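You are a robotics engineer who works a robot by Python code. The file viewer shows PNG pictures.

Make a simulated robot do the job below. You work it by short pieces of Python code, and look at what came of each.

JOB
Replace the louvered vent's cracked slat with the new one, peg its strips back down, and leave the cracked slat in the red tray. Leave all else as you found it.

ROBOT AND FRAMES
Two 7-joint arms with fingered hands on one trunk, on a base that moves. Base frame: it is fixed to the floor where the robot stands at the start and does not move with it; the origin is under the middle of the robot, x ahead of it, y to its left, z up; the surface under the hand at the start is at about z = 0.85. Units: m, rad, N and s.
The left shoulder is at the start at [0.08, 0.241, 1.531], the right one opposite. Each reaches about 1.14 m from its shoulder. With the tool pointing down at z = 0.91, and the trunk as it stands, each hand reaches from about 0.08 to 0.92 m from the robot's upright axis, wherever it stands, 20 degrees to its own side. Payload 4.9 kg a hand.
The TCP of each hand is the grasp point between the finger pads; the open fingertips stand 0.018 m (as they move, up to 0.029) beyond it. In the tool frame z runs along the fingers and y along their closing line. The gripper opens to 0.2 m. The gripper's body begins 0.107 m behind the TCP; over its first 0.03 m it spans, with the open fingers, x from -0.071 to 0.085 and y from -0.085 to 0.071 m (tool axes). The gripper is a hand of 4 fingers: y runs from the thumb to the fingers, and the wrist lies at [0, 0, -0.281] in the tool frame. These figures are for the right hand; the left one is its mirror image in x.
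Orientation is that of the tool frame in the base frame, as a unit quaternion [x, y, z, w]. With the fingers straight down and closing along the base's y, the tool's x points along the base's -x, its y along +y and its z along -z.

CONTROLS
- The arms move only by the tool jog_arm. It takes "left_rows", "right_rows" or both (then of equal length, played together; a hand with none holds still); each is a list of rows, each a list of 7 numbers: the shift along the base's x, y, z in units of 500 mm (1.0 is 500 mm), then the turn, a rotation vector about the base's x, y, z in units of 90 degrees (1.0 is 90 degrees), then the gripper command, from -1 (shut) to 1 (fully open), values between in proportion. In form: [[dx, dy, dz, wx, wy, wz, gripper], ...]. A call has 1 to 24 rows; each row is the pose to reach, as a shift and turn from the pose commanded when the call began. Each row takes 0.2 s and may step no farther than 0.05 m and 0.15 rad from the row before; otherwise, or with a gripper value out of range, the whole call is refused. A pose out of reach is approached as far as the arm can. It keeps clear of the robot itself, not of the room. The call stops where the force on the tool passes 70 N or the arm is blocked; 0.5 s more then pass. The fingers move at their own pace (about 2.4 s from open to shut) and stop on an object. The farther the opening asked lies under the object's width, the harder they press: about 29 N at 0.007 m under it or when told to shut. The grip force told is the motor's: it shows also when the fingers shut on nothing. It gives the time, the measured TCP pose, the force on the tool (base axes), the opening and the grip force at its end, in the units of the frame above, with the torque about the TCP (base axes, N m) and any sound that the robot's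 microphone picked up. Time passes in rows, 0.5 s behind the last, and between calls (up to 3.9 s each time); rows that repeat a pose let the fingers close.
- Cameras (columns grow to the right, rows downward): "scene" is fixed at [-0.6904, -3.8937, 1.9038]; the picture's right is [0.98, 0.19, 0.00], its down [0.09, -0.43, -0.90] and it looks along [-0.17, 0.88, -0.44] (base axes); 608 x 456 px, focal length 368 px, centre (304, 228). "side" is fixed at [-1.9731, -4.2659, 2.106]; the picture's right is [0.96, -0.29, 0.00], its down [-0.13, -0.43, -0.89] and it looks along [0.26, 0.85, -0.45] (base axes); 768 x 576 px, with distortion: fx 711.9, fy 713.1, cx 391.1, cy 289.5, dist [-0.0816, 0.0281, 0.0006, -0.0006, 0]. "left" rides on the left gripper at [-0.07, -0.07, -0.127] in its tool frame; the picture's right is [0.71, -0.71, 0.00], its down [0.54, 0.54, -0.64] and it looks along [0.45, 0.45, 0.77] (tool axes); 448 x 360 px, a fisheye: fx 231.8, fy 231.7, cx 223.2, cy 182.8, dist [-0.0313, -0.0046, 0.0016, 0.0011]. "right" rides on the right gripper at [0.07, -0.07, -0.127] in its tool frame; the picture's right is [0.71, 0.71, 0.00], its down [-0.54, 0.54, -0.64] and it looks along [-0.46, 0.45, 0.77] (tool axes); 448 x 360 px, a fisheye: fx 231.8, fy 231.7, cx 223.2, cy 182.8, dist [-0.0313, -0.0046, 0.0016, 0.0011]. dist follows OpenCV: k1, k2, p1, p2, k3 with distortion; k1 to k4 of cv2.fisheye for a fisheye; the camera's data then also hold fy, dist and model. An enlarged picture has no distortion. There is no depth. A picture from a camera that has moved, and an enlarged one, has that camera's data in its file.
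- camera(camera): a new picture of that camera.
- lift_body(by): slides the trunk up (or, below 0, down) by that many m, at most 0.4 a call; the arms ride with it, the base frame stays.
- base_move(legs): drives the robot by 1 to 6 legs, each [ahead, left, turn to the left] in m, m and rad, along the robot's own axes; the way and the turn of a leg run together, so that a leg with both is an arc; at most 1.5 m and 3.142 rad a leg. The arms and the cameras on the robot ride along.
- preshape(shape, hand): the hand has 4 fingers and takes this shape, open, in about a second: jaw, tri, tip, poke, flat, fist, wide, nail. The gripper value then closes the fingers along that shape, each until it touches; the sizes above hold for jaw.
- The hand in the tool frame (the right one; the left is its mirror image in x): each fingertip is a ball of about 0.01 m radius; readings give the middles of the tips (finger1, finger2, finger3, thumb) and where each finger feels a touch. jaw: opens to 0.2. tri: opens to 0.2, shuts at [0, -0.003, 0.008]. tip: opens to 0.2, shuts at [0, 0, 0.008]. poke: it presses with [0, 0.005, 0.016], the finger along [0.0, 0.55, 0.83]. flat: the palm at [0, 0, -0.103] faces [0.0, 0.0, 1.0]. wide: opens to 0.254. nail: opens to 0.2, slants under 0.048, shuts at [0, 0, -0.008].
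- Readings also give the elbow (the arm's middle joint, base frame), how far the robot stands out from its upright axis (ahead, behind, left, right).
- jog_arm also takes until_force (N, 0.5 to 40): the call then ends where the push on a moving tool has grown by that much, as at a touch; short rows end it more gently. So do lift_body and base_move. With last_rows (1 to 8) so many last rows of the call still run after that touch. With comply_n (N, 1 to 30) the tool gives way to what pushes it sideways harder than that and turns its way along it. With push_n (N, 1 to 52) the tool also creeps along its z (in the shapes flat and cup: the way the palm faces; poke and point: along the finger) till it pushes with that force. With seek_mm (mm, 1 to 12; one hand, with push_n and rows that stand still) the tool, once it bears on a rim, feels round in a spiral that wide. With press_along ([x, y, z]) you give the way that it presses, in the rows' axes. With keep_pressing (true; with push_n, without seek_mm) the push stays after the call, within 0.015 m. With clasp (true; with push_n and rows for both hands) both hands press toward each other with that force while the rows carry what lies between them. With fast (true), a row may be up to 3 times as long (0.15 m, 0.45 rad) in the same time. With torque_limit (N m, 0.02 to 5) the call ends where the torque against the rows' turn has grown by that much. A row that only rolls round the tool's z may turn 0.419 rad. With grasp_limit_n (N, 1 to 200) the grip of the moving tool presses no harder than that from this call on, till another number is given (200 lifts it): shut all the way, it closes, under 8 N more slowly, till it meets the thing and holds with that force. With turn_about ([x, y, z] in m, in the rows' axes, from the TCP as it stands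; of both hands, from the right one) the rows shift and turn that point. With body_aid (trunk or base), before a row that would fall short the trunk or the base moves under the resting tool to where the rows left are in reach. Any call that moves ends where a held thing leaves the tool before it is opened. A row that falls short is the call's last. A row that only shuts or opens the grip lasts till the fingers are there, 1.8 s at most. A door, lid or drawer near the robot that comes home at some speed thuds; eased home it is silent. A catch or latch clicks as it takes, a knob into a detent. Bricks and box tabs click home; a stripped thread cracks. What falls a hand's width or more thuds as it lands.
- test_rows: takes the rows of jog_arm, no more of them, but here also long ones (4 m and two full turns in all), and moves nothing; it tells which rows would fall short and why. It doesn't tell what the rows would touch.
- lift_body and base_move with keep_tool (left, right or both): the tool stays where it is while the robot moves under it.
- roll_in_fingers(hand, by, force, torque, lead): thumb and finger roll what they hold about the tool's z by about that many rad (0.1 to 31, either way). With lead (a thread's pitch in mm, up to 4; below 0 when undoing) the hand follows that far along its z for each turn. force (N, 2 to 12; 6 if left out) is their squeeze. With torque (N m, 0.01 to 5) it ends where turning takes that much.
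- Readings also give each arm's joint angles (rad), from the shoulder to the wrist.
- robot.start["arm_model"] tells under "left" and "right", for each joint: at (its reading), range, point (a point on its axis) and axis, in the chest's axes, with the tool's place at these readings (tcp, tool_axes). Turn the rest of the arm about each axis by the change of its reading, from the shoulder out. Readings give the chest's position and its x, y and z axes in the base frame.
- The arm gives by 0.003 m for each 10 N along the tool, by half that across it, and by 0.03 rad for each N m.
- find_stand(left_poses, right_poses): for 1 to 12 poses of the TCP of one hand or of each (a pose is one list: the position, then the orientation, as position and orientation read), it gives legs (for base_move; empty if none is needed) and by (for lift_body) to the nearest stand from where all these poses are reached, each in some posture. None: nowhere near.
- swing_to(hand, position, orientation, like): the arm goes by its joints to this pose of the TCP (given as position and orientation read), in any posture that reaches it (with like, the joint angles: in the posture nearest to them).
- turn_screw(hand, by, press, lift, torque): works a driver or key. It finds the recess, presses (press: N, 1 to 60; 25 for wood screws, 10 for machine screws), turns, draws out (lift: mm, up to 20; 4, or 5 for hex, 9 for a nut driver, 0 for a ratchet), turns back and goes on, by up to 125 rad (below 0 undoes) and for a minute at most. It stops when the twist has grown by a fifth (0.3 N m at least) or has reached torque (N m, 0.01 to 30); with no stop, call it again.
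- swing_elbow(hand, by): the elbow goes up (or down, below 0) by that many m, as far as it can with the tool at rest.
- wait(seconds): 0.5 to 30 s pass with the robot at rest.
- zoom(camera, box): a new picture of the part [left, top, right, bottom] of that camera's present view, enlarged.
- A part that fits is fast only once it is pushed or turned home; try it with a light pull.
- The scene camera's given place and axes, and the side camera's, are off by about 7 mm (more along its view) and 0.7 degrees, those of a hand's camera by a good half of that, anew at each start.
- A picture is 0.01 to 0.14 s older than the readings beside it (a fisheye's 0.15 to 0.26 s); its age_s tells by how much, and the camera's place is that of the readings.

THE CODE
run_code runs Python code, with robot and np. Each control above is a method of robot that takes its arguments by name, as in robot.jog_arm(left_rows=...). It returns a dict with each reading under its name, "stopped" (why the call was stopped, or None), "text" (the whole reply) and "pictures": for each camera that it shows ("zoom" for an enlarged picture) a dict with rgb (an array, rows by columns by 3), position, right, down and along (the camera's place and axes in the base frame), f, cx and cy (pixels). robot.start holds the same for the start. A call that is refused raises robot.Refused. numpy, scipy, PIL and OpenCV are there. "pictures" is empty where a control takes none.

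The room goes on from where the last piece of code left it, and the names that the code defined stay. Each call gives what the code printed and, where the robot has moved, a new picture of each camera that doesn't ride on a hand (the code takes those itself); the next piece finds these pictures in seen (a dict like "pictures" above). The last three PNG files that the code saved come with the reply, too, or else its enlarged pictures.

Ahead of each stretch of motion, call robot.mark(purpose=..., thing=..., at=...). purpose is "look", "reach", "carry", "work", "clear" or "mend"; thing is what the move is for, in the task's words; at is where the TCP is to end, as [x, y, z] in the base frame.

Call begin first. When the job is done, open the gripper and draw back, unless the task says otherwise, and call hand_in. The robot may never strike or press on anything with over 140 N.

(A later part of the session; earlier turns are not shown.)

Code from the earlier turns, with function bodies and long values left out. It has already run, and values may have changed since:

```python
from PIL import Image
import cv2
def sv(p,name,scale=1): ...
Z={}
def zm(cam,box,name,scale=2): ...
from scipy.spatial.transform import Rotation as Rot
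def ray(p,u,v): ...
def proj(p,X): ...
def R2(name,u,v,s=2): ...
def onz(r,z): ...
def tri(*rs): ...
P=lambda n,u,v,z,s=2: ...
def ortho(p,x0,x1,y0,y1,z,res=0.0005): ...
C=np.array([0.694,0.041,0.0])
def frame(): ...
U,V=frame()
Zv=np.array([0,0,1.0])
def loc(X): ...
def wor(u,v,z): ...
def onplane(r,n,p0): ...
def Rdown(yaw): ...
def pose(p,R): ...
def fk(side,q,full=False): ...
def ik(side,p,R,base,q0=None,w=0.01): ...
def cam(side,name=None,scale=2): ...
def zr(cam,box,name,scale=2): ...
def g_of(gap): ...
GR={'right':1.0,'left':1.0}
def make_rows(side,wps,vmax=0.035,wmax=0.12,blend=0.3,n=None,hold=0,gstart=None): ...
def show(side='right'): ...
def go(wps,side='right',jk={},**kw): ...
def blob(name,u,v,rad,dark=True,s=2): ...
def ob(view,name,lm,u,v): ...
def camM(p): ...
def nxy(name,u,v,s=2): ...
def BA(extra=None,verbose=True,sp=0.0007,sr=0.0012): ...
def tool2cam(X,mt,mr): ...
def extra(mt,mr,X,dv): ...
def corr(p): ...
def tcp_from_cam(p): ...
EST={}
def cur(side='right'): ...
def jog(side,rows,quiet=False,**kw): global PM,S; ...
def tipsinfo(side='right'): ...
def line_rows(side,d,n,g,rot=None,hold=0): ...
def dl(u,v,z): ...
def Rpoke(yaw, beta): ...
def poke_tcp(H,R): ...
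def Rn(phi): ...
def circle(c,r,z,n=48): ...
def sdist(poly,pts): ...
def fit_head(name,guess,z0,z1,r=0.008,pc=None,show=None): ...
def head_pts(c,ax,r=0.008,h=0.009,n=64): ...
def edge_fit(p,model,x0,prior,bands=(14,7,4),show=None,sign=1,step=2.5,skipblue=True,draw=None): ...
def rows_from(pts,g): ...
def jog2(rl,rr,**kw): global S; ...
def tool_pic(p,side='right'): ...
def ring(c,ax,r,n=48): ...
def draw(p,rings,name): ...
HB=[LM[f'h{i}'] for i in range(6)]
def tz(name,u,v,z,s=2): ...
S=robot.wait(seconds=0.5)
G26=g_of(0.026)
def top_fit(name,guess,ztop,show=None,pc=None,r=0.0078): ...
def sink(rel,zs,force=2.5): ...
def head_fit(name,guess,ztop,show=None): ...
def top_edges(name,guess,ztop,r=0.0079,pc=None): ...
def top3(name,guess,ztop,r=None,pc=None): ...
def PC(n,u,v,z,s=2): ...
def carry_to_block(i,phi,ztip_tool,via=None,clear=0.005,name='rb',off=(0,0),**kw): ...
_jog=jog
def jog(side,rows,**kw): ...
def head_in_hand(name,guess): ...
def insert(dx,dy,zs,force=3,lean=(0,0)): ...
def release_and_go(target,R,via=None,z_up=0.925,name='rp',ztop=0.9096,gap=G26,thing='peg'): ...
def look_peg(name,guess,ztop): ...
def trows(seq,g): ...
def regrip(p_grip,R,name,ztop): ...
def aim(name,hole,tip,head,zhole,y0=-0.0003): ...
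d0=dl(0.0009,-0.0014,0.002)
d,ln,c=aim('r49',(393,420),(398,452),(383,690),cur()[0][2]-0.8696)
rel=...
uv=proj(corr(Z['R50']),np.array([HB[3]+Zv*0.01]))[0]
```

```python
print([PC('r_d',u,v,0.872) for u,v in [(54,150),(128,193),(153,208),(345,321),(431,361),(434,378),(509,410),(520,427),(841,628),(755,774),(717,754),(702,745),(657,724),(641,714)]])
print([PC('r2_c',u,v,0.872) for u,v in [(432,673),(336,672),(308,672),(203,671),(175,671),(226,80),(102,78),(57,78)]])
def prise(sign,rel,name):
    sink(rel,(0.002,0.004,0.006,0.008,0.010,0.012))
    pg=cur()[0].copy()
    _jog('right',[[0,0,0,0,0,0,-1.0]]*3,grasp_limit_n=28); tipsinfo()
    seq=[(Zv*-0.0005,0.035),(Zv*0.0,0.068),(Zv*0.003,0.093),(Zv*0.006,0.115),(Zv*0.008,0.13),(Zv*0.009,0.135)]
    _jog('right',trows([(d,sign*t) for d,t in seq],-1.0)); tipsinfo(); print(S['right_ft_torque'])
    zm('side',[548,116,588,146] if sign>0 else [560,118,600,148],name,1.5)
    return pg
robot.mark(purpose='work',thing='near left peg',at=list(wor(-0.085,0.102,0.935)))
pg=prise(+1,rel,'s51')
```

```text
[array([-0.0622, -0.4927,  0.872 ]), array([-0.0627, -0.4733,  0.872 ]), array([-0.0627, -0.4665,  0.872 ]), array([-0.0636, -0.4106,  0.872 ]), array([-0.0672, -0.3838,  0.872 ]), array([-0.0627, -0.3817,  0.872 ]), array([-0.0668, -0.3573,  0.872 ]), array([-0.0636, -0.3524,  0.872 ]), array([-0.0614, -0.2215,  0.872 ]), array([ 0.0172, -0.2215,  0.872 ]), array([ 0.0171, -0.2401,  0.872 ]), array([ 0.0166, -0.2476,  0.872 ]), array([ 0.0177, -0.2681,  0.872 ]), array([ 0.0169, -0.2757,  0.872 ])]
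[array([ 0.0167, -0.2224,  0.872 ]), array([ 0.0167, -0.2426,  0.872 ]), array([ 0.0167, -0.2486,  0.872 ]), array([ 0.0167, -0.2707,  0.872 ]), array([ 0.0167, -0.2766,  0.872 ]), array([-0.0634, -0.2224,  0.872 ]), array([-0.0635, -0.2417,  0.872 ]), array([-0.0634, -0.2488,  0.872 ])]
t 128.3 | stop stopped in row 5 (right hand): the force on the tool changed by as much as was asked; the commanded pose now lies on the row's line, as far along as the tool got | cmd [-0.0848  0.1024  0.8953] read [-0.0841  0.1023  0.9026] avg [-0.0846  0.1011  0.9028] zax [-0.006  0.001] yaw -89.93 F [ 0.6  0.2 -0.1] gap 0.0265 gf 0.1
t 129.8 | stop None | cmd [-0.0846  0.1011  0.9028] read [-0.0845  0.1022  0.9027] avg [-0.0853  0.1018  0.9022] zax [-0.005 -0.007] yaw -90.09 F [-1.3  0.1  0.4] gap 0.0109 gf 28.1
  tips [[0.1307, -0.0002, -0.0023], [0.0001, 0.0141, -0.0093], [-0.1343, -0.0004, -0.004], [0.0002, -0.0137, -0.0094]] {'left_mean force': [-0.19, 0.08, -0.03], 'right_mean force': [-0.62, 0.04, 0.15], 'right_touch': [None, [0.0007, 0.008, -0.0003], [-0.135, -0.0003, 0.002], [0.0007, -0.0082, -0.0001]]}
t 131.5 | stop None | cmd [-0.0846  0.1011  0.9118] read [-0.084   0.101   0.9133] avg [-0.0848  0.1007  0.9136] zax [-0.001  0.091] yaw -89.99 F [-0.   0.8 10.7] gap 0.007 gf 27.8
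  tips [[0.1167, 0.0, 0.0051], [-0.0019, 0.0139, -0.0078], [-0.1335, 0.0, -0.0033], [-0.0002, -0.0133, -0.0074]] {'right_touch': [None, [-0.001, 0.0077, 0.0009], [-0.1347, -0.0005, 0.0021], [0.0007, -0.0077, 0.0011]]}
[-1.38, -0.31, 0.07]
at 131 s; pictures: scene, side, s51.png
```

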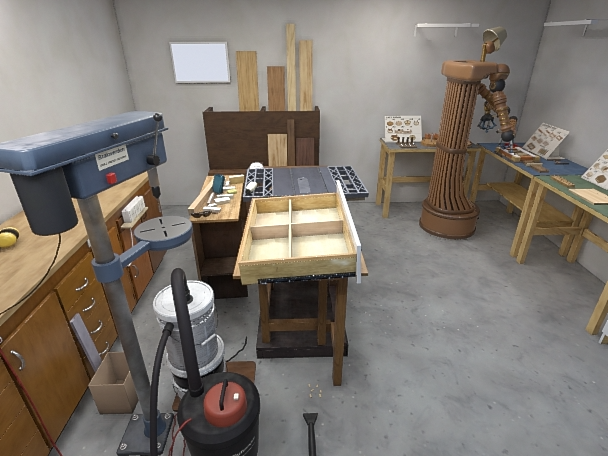

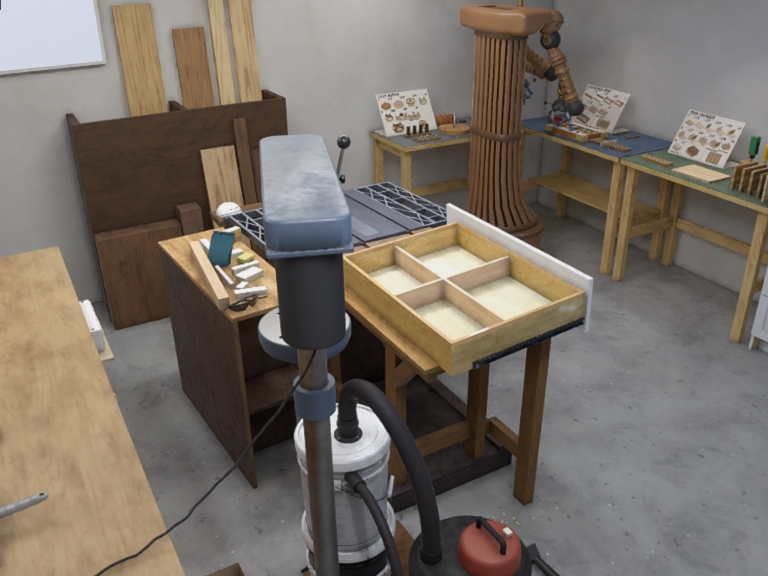

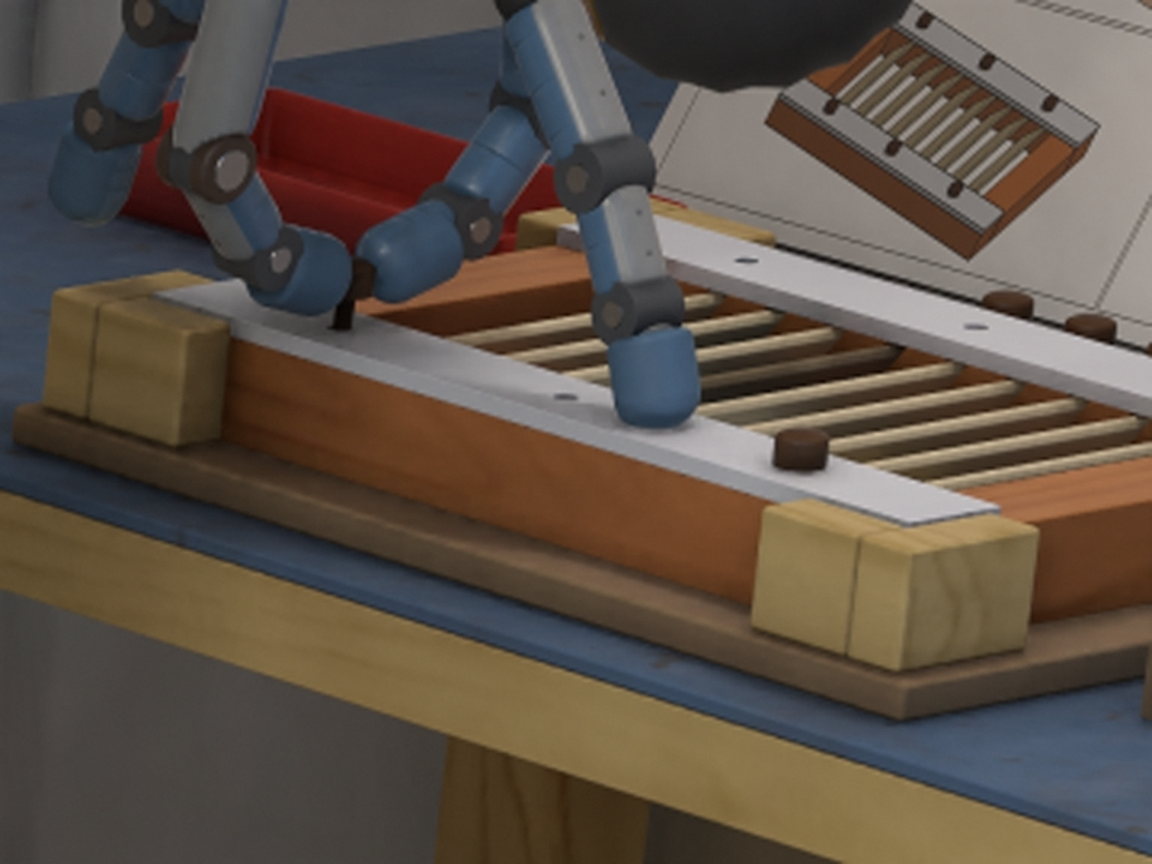

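```python
p=corr(Z['r2_c'])
def ortho_loc(p,u0,u1,v0,v1,z,res):
    us=np.arange(u1,u0,-res); vs=np.arange(v1,v0,-res); Uu,Vv=np.meshgrid(us,vs,indexing='ij')
    pts=C+Uu.reshape(-1,1)*U+Vv.reshape(-1,1)*V+z*Zv
    uv=proj(p,pts).astype(np.float32).reshape(Uu.shape+(2,)); return cv2.remap(p['rgb'],uv[...,0],uv[...,1],cv2.INTER_CUBIC),us,vs
im,us,vs=ortho_loc(p,-0.07,0.025,-0.285,-0.215,0.872,0.0001); Image.fromarray(im).save('o1.png')
for ua,ub in ((-0.05,-0.04),(-0.02,-0.01),(0.0,0.01)):
    pr=im[(us>ua)&(us<ub)].astype(float).mean((0,2)); g=np.gradient(pr)
    from scipy.signal import find_peaks
    print([(round(vs[i],4),round(g[i],1)) for i in find_peaks(np.abs(g),height=1.5)[0]])
```

```text
[(np.float64(-0.2225), np.float64(8.4)), (np.float64(-0.2422), np.float64(-13.6)), (np.float64(-0.2489), np.float64(8.8)), (np.float64(-0.2675), np.float64(-1.6)), (np.float64(-0.2682), np.float64(-1.6)), (np.float64(-0.2685), np.float64(-1.6)), (np.float64(-0.2692), np.float64(-1.6)), (np.float64(-0.2703), np.float64(-8.1))]
[(np.float64(-0.2224), np.float64(7.5)), (np.float64(-0.2422), np.float64(-11.8)), (np.float64(-0.2489), np.float64(8.6)), (np.float64(-0.2703), np.float64(-11.5)), (np.float64(-0.277), np.float64(8.0))]
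[(np.float64(-0.2224), np.float64(6.9)), (np.float64(-0.2422), np.float64(-11.2)), (np.float64(-0.2489), np.float64(7.9)), (np.float64(-0.2703), np.float64(-11.2)), (np.float64(-0.277), np.float64(7.5))]
at 131 s; pictures: o1.png
```

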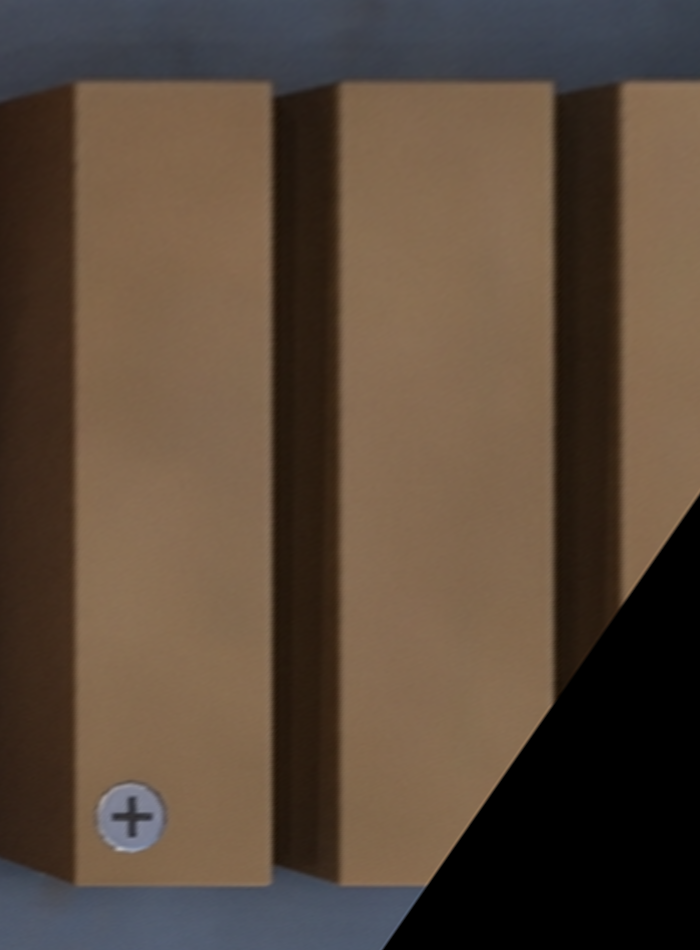

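```python
def carry_to(tgt,R,name,via=None,ztop=0.94,thing='peg',box=(184,120,264,200),**kw):
    robot.mark(purpose='carry',thing=thing,at=list(tgt))
    top=tgt.copy(); top[2]=max(ztop,tgt[2]+0.012)
    rows=make_rows('right',(via or [])+[(top,R),(tgt+Zv*0.003,R)],vmax=0.036,wmax=0.12)
    fin=list(rows[-1]); fin[2]-=0.003/0.5; rows+=[fin]*3
    t=robot.test_rows(right_rows=rows)['text']
    if not t.startswith('every'): print(t); return
    jog('right',rows,**kw); tipsinfo(); zm('right',box,name)
p,R=cur(); th=(Rn(0)*R.inv()).as_rotvec()@U
seq=[(Zv*0.003,th*0.25),(Zv*0.008,th*0.45),(Zv*0.015,th*0.7),(Zv*0.024,th)]
jog('right',trows(seq,-1.0),grasp_limit_n=20); tipsinfo()
zm('right',[184,120,264,200],'r52')
if S['stopped'] is None and S['right_finger_gap']>0.004:
    RK=[wor(-0.03,-0.4416,0.872),wor(-0.005,-0.4696,0.872)]
    l=loc(cur()[0])
    carry_to(RK[0]+Zv*0.027,Rn(-45),'r53',via=[(wor(l[0],l[1]-0.015,0.948),Rn(0))],thing='near left peg',grasp_limit_n=14)
```

```text
t 132.6 | stop None | cmd [-0.0846  0.1011  0.9358] read [-0.0849  0.1021  0.9313] avg [-0.085   0.1023  0.9308] zax [-0.005  0.016] yaw -89.76 F [-0.2  0.3 -0.4] gap 0.007 gf 19.6
  tips [[0.1167, 0.0, 0.0051], [0.0017, 0.0138, -0.0083], [-0.1162, -0.0003, 0.0064], [-0.0002, -0.0133, -0.0074]] {'right_touch': [None, [0.0035, 0.0081, 0.0011], None, [0.001, -0.0081, 0.0013]]}
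right hand would fall short: row 1 (row 1: the arm would meet the other arm; short by 0.01 m and 0.0 rad; another posture of the arm reaches the last pose; with body_aid the robot looks for a place from which the rows are in reach)
right fingertips at the last pose, as now bent (base frame): [[0.666, -0.334, 0.893], [0.769, -0.382, 0.905], [0.863, -0.457, 0.89], [0.757, -0.407, 0.904]]
at 133 s; pictures: scene, side, r52.png
```

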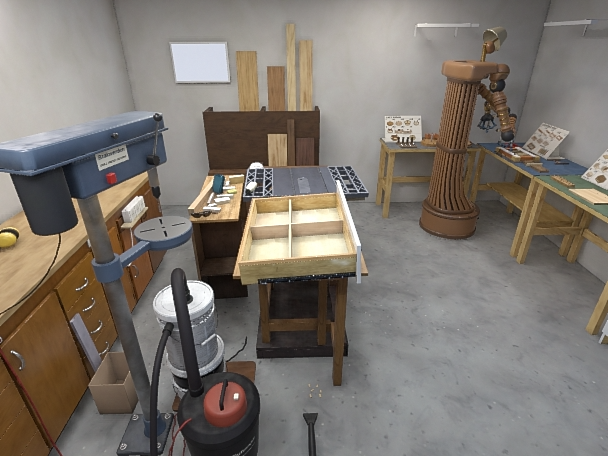

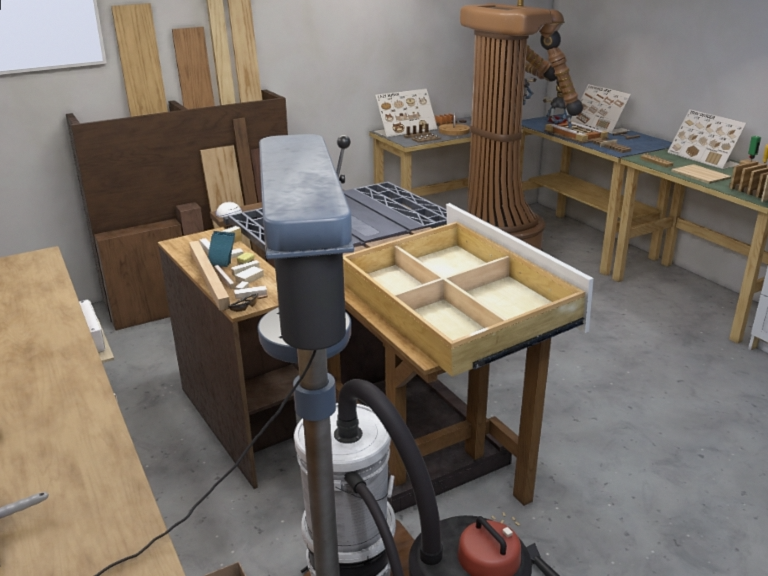

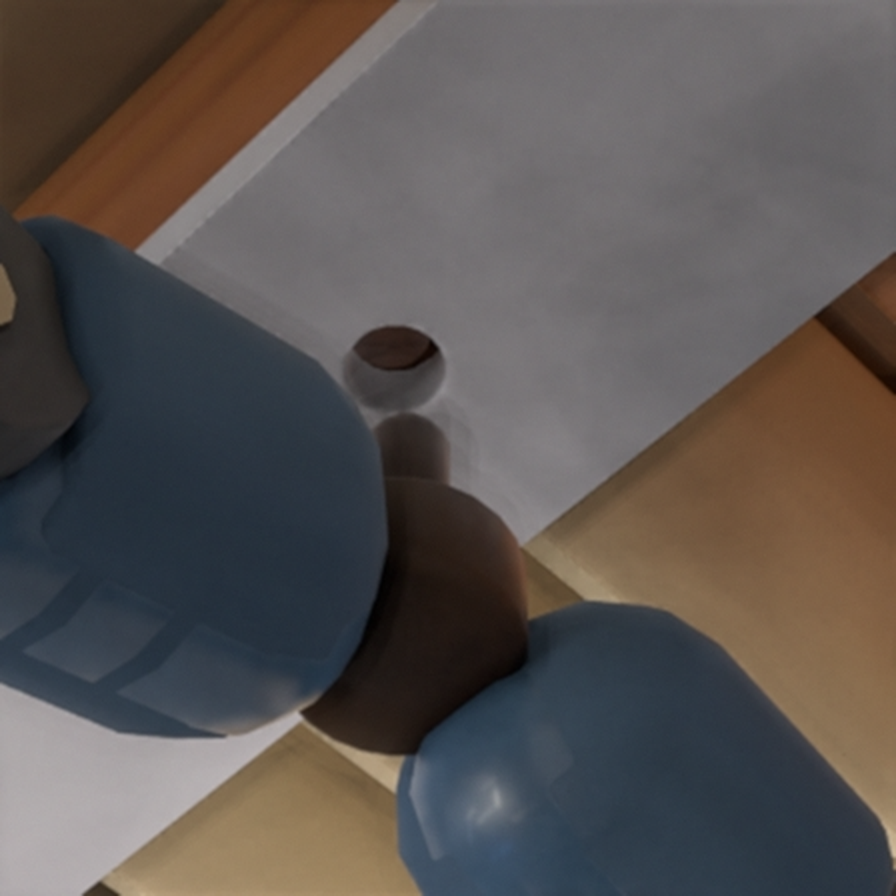

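```python
print(S['left_elbow'],S['right_elbow'],loc(S['left_elbow']),loc(S['left_position']))
EST['right']=(PM,Rot.from_quat(S['right_orientation'])); l=loc(PM)
carry_to(RK[0]+Zv*0.027,Rn(-45),'r53',via=[(wor(l[0],l[1]-0.05,0.945),Rn(0))],thing='near left peg',grasp_limit_n=11)
```

```text
[0.5049, 0.135, 1.2708] [0.4671, -0.2665, 1.1196] [-0.1631  0.1341  1.2708] [-0.1194  0.4521  1.0081]
t 137.5 | stop None | cmd [-0.03   -0.4416  0.899 ] read [-0.0296 -0.4416  0.8996] avg [-0.0299 -0.4415  0.8994] zax [ 0.008 -0.002] yaw -45.27 F [-0.   0.4  0.2] gap 0.0081 gf 11.2
  tips [[0.1167, 0.0, 0.0051], [0.0006, 0.0137, -0.0078], [-0.1162, -0.0003, 0.0064], [0.0001, -0.014, -0.0084]] {'left_mean force': [-0.19, -0.18, 0.2], 'right_mean force': [0.35, 0.2, 0.06], 'right_touch': [None, [0.0008, 0.0083, 0.0002], None, [0.0015, -0.0075, 0.0015]]}
at 138 s; pictures: scene, side, r53.png
```

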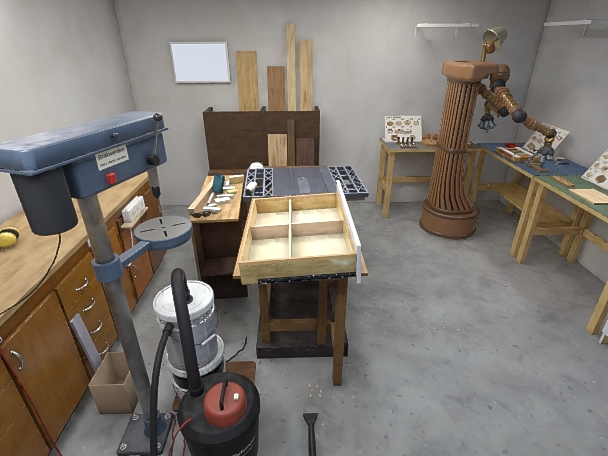

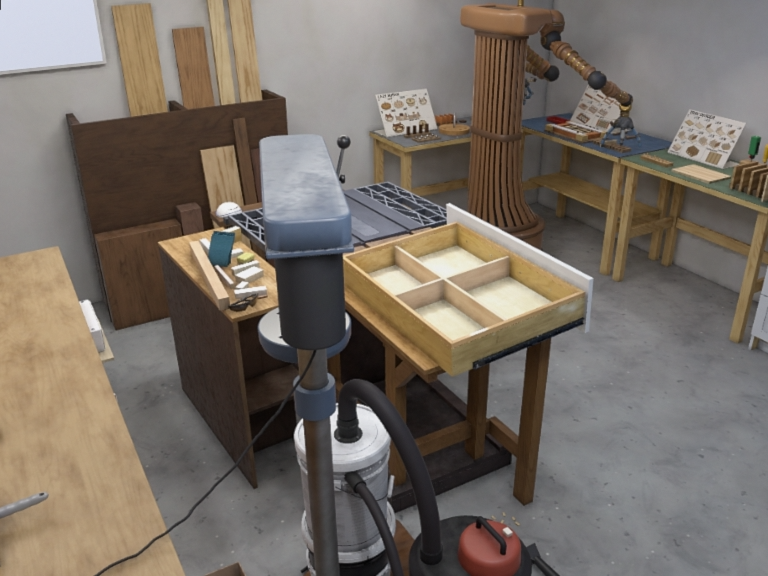

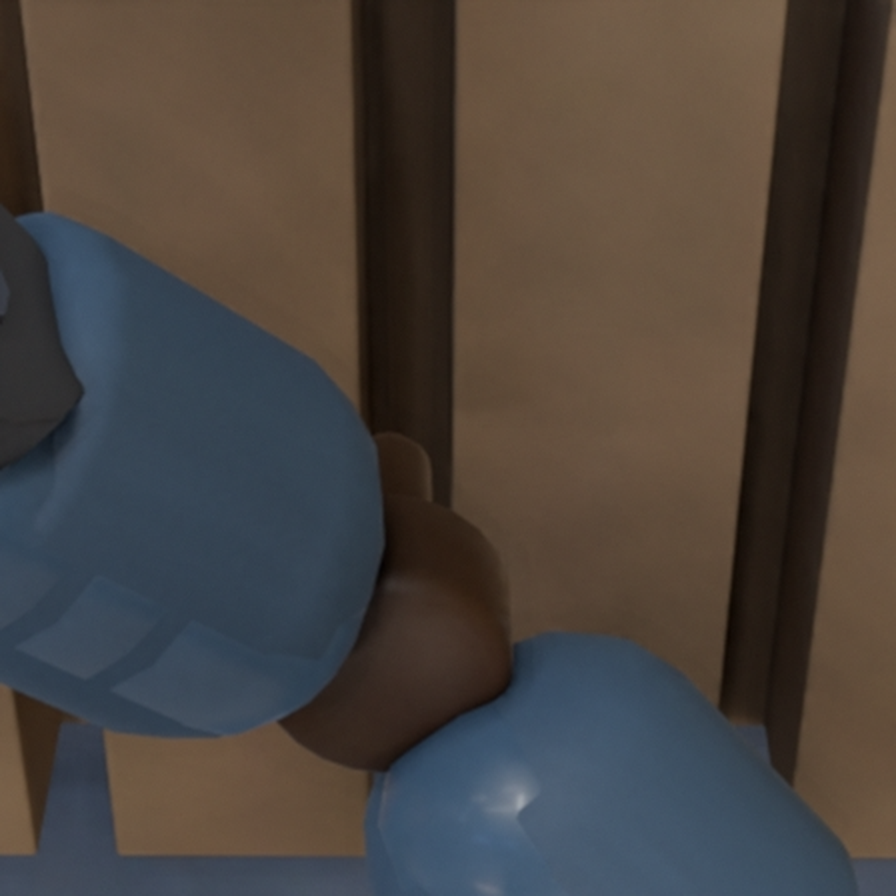

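```python
a=tz('r53',407,425,0.0273); b=tz('r53',390,465,0.0205); dv=cur()[1].apply(a-b)@V; print(dv)
dT=cur()[1].inv().apply(V*dv)
insert(dT[0],dT[1],(0.002,0.005,0.008,0.012,0.016,0.019)); tipsinfo()
zm('right',[184,120,264,200],'r54'); zm('side',[604,130,640,157],'s54',1.5)
```

```text
0.0011364436931003761
t 139.1 | stop None | cmd [-0.0299 -0.4404  0.8802] read [-0.0298 -0.4402  0.8816] avg [-0.0298 -0.4406  0.8816] zax [ 0.004 -0.   ] yaw -45.27 F [ 0.5 -0.1  0.4] gap 0.0081 gf 11.6
  tips [[0.1167, 0.0, 0.0051], [0.0006, 0.0137, -0.0078], [-0.1162, -0.0003, 0.0064], [0.0001, -0.014, -0.0084]] {'right_touch': [None, [0.0, 0.0077, 0.0002], None, [0.0014, -0.0071, 0.0017]]}
at 139 s; pictures: scene, side, r54.png, s54.png
```

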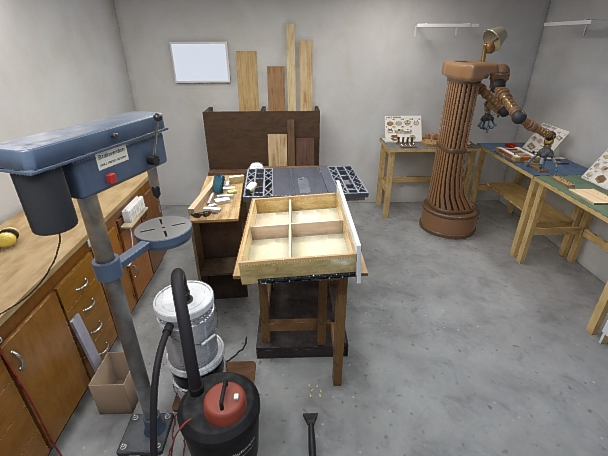

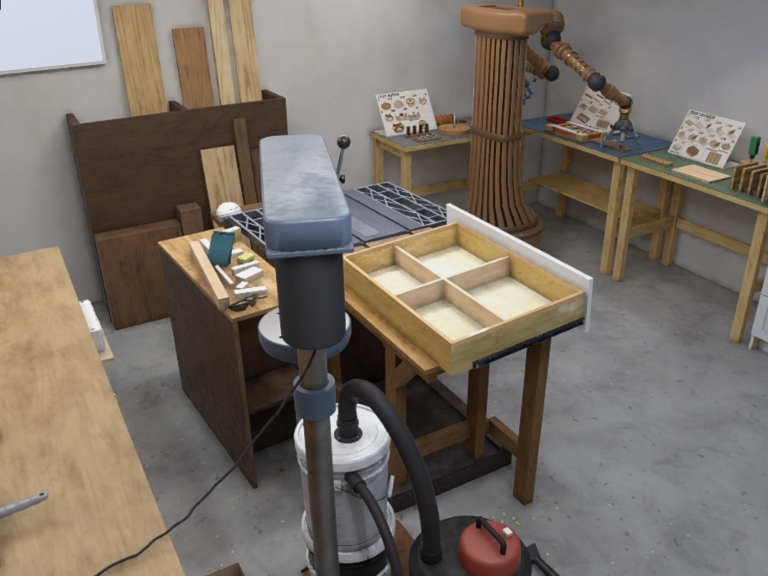

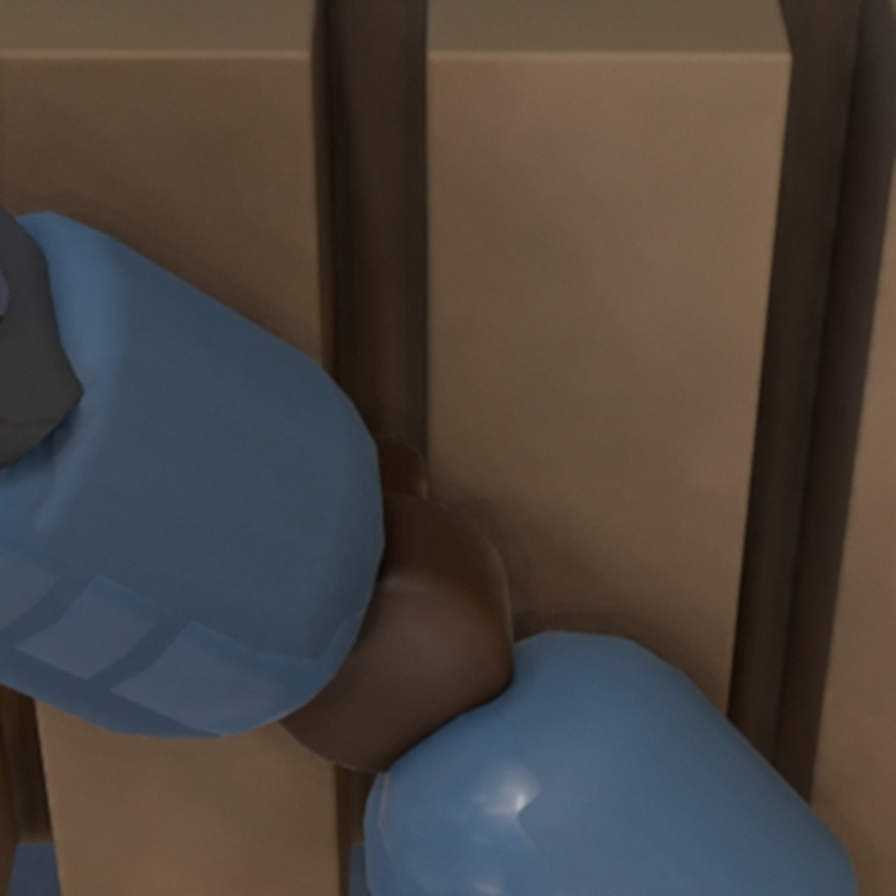

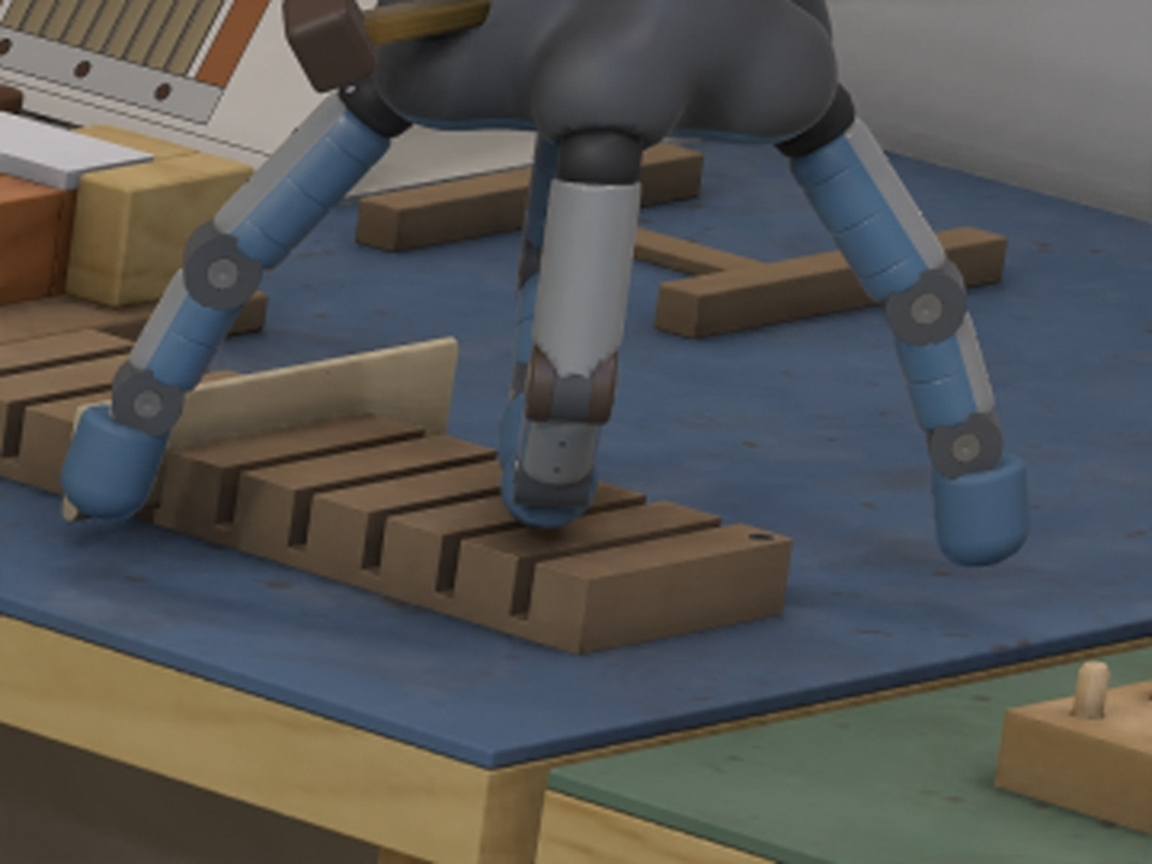

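```python
jog('right',rows_from([-Zv*0.003],-1.0),quiet=True)
rel=release_and_go(wor(-0.0855,-0.0975,0.907),Rn(0),name='r55',thing='near right peg',z_up=0.925)
zm('side',[596,130,632,157],'s55',1.5)
```

```text
t 144.9 | stop None | cmd [-0.0855 -0.0975  0.907 ] read [-0.0847 -0.0953  0.9071] avg [-0.0852 -0.0954  0.9072] zax [ 0.002 -0.006] yaw -89.93 F [-1.1  0.2 -1.2] gap 0.0256 gf 0.0
peg [-0.0851 -0.0965  0.9097] r 0.00776 rel [ 0.0005 -0.001   0.0025] free depth [-0.     -0.0004  0.0034]
at 145 s; pictures: scene, side, r55.png, s55.png
```

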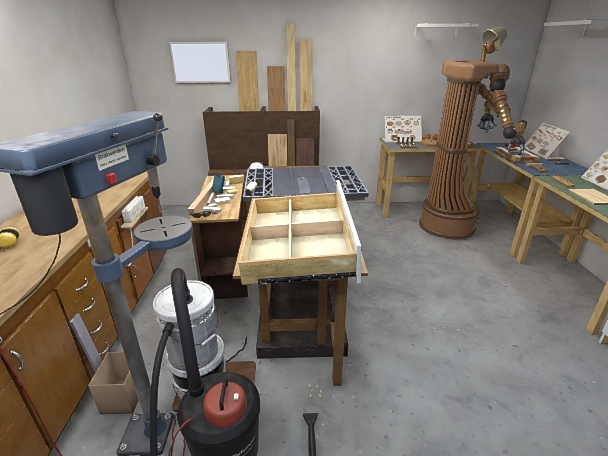

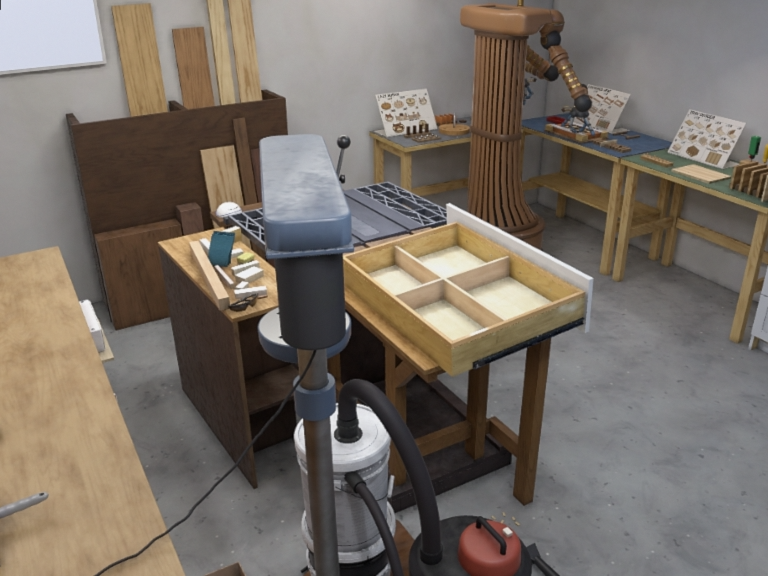

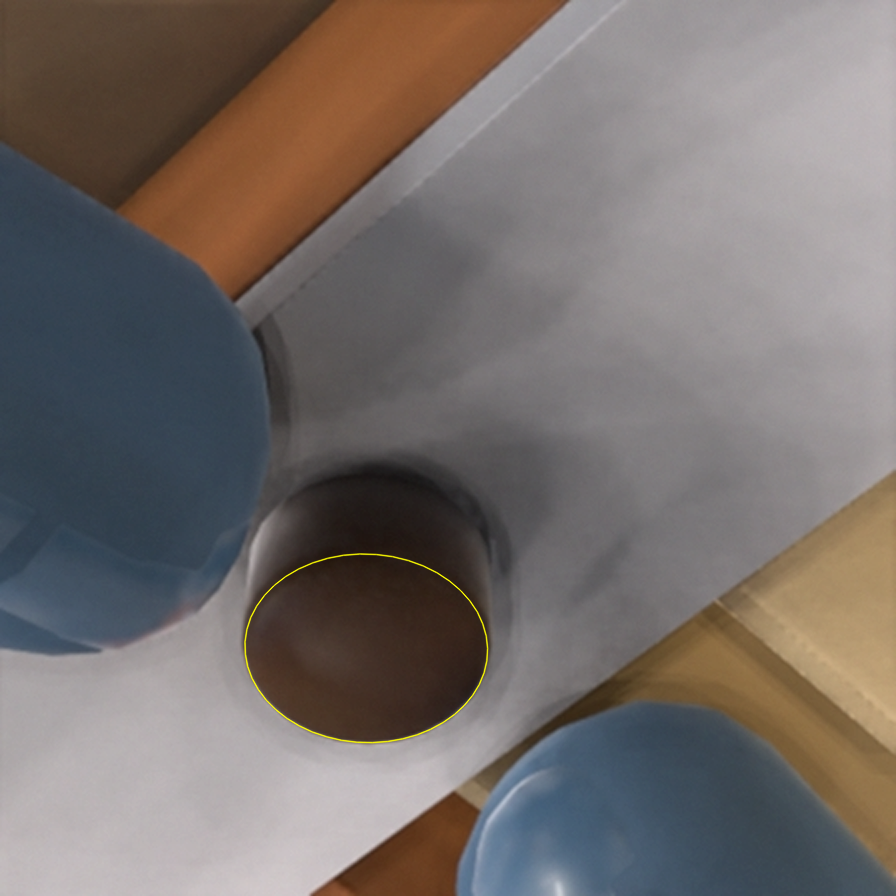

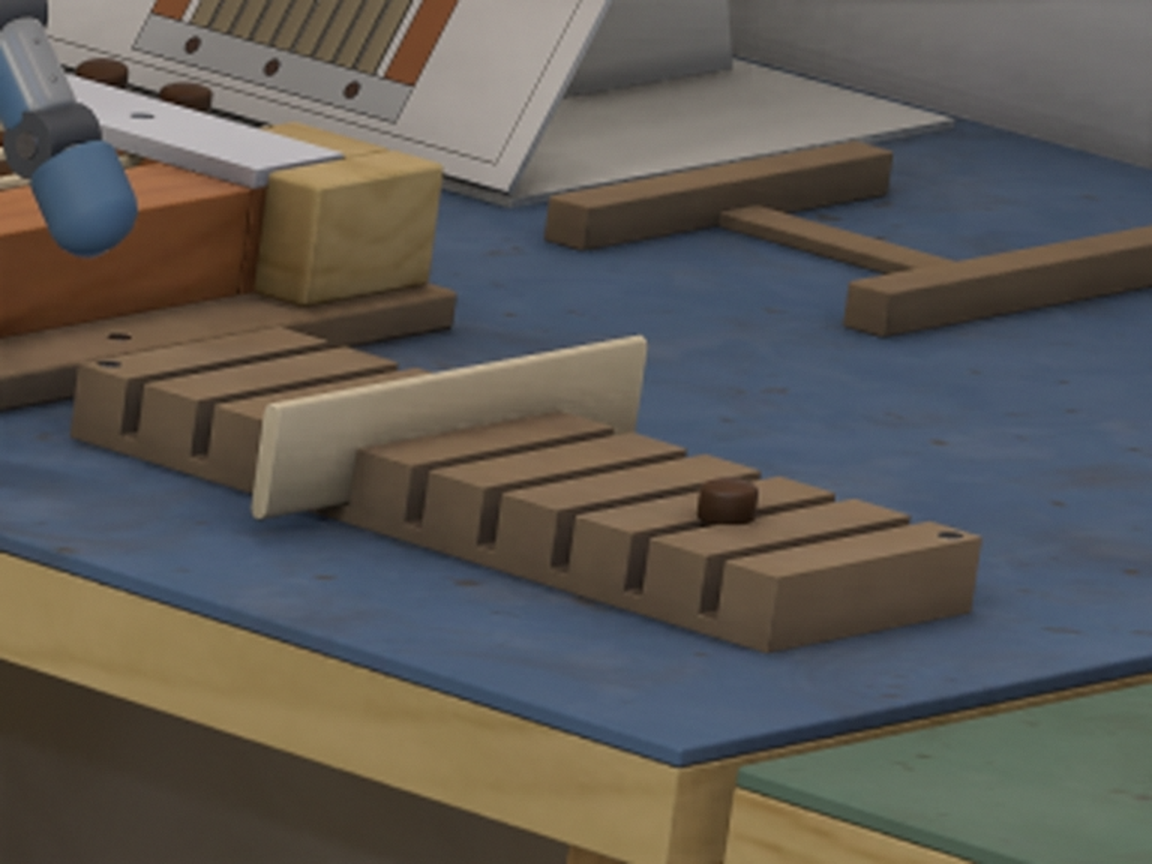

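```python
import inspect
print(rel, loc(cur()[0]), GR)
```

```text
[ 0.0005 -0.0007  0.0027] [-0.0853 -0.0963  0.9071] {'right': -0.74, 'left': -1.0}
at 145 s; pictures: none, as the robot has not moved
```

```python
robot.mark(purpose='work',thing='peg',at=list(wor(-0.085,-0.0965,0.934)))
pg=prise(-1,rel,'s56')
print(loc(pg),loc(cur()[0]))
```

```text
t 146.4 | stop stopped in row 5 (right hand): the force on the tool changed by as much as was asked; the commanded pose now lies on the row's line, as far along as the tool got | cmd [-0.085  -0.0972  0.8951] read [-0.0848 -0.0958  0.9017] avg [-0.0854 -0.0964  0.9014] zax [ 0.002 -0.006] yaw -89.93 F [ 0.8 -0.8  1.3] gap 0.0262 gf 0.0
t 147.5 | stop None | cmd [-0.0854 -0.0964  0.9014] read [-0.0851 -0.0964  0.9012] avg [-0.0856 -0.097   0.901 ] zax [ 0.001 -0.004] yaw -89.93 F [-1.  -0.8  0.5] gap 0.0136 gf 28.5
  tips [[0.1398, 0.0, -0.0089], [-0.0007, 0.0152, -0.0085], [-0.1398, 0.0007, -0.0087], [0.0, -0.0149, -0.0105]] {'left_mean force': [0.01, 0.09, 0.34], 'right_mean force': [0.08, 0.01, 1.48], 'right_touch': [[0.1404, 0.0002, -0.0002], [-0.0001, 0.008, -0.0058], None, [0.0, -0.0081, -0.0074]]}
t 149.1 | stop None | cmd [-0.0854 -0.0964  0.9104] read [-0.0848 -0.0965  0.9105] avg [-0.0847 -0.0975  0.9116] zax [ 0.005 -0.08 ] yaw -89.99 F [-0.7 -0.5  4. ] gap 0.0075 gf 28.1
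  tips [[0.1395, -0.0007, -0.007], [0.0006, 0.0134, -0.0072], [-0.1148, -0.0002, 0.006], [-0.0002, -0.0145, -0.007]] {'right_touch': [[0.1397, -0.0004, 0.0002], [0.0007, 0.007, 0.002], None, [0.0005, -0.0082, 0.0017]]}
[1.13, 0.28, 0.07]
[-0.0854 -0.0964  0.9014] [-0.0854 -0.0964  0.9104]
at 149 s; pictures: scene, side, s56.png
```

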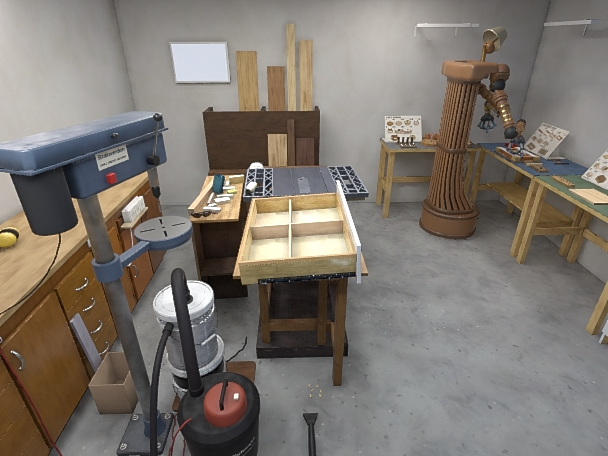

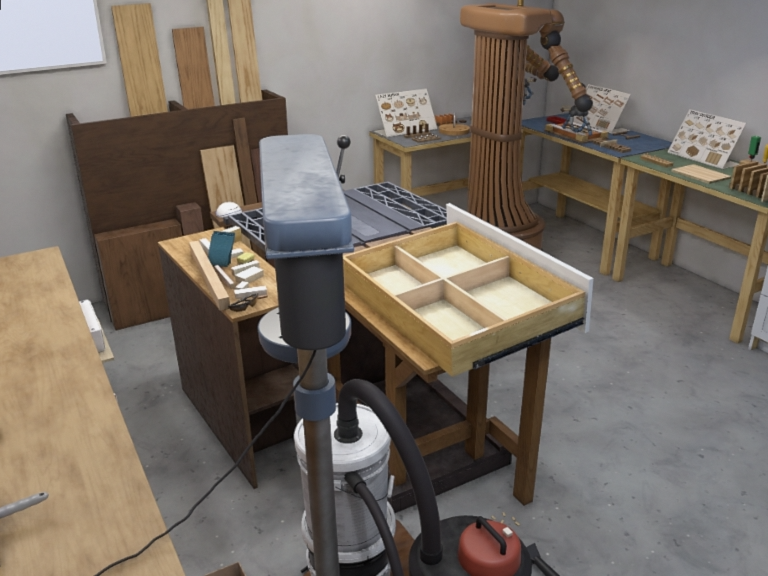

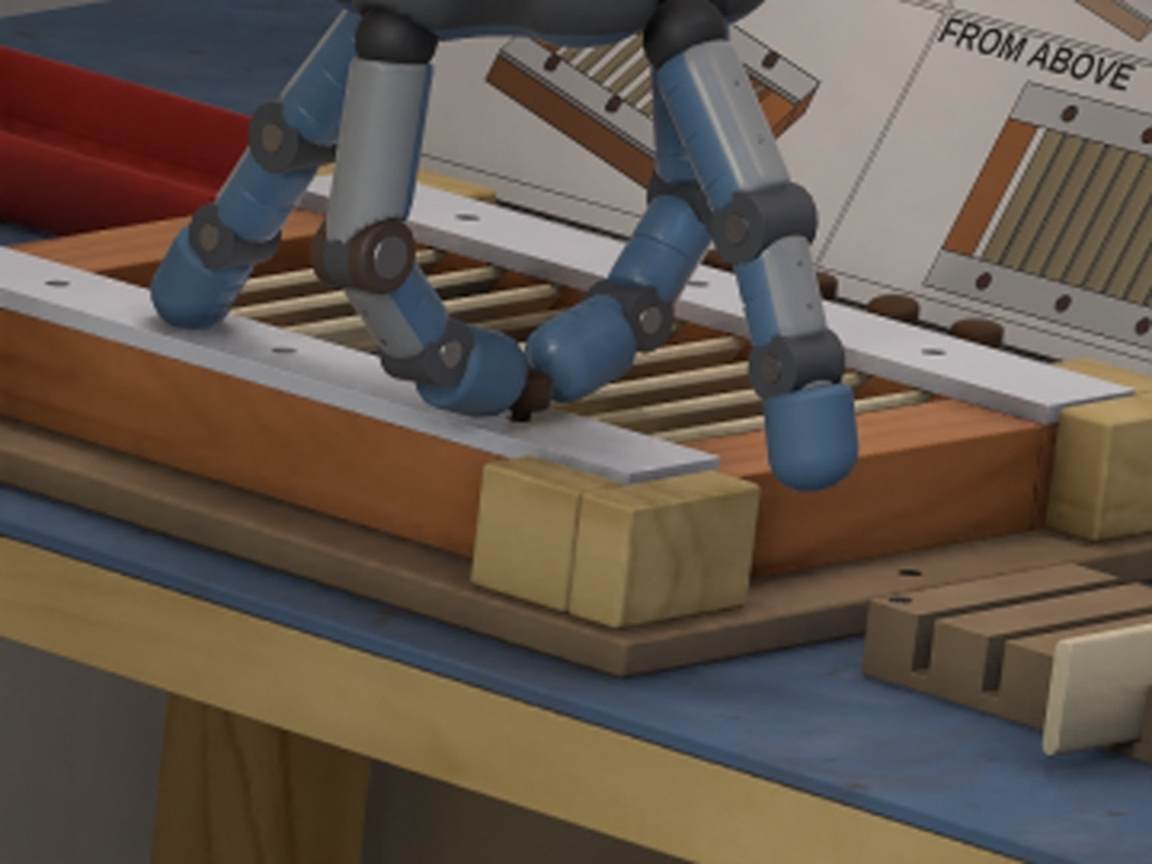

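```python
zm('right',[184,120,264,200],'r57'); zm('side',[566,128,586,143],'s57',1.5)
r=robot.wait(seconds=0.5); print(r['text'][:900])
```

```text
t: 149.6
left_position: [0.4761, 0.4544, 1.0063]
left_orientation: [-0.113, 0.979, -0.168, 0.018]
left_ft_force: [0.5, 0.1, -0.2]
left_mean force: [0.21, 0.04, -0.29]
left_ft_torque: [-0.02, 0.02, -0.01]
left_finger_gap: 0.0001
left_finger_force: 0.1
left_shape: poke
left_fingertips: [[-0.0344, -0.0003, -0.0381], [0.0, 0.0342, -0.0374], [0.0334, 0.0, -0.0393], [-0.0004, 0.0006, 0.0075]]
left_joint angles: [-0.833, 0.981, 1.993, 2.236, -0.853, -1.988, 0.023]
left_elbow: [0.5071, 0.1329, 1.2707]
right_position: [0.6333, -0.0727, 0.9133]
right_orientation: [0.621, 0.782, -0.028, 0.036]
right_ft_force: [-0.4, -0.6, 8.2]
right_mean force: [-0.4, -0.92, 6.54]
right_ft_torque: [1.16, 0.29, 0.08]
right_finger_gap: 0.0075
right_finger_force: 27.5
right_shape: nail
right_fingertips: [[0.1395, -0.0007, -0.007], [0.0006, 0.0134, -0.0072], [-0.1148, -0.0002, 0.006], [-0.0002, -0.0145, -0.007]]
right_
at 150 s; pictures: scene, side, r57.png, s57.png
```

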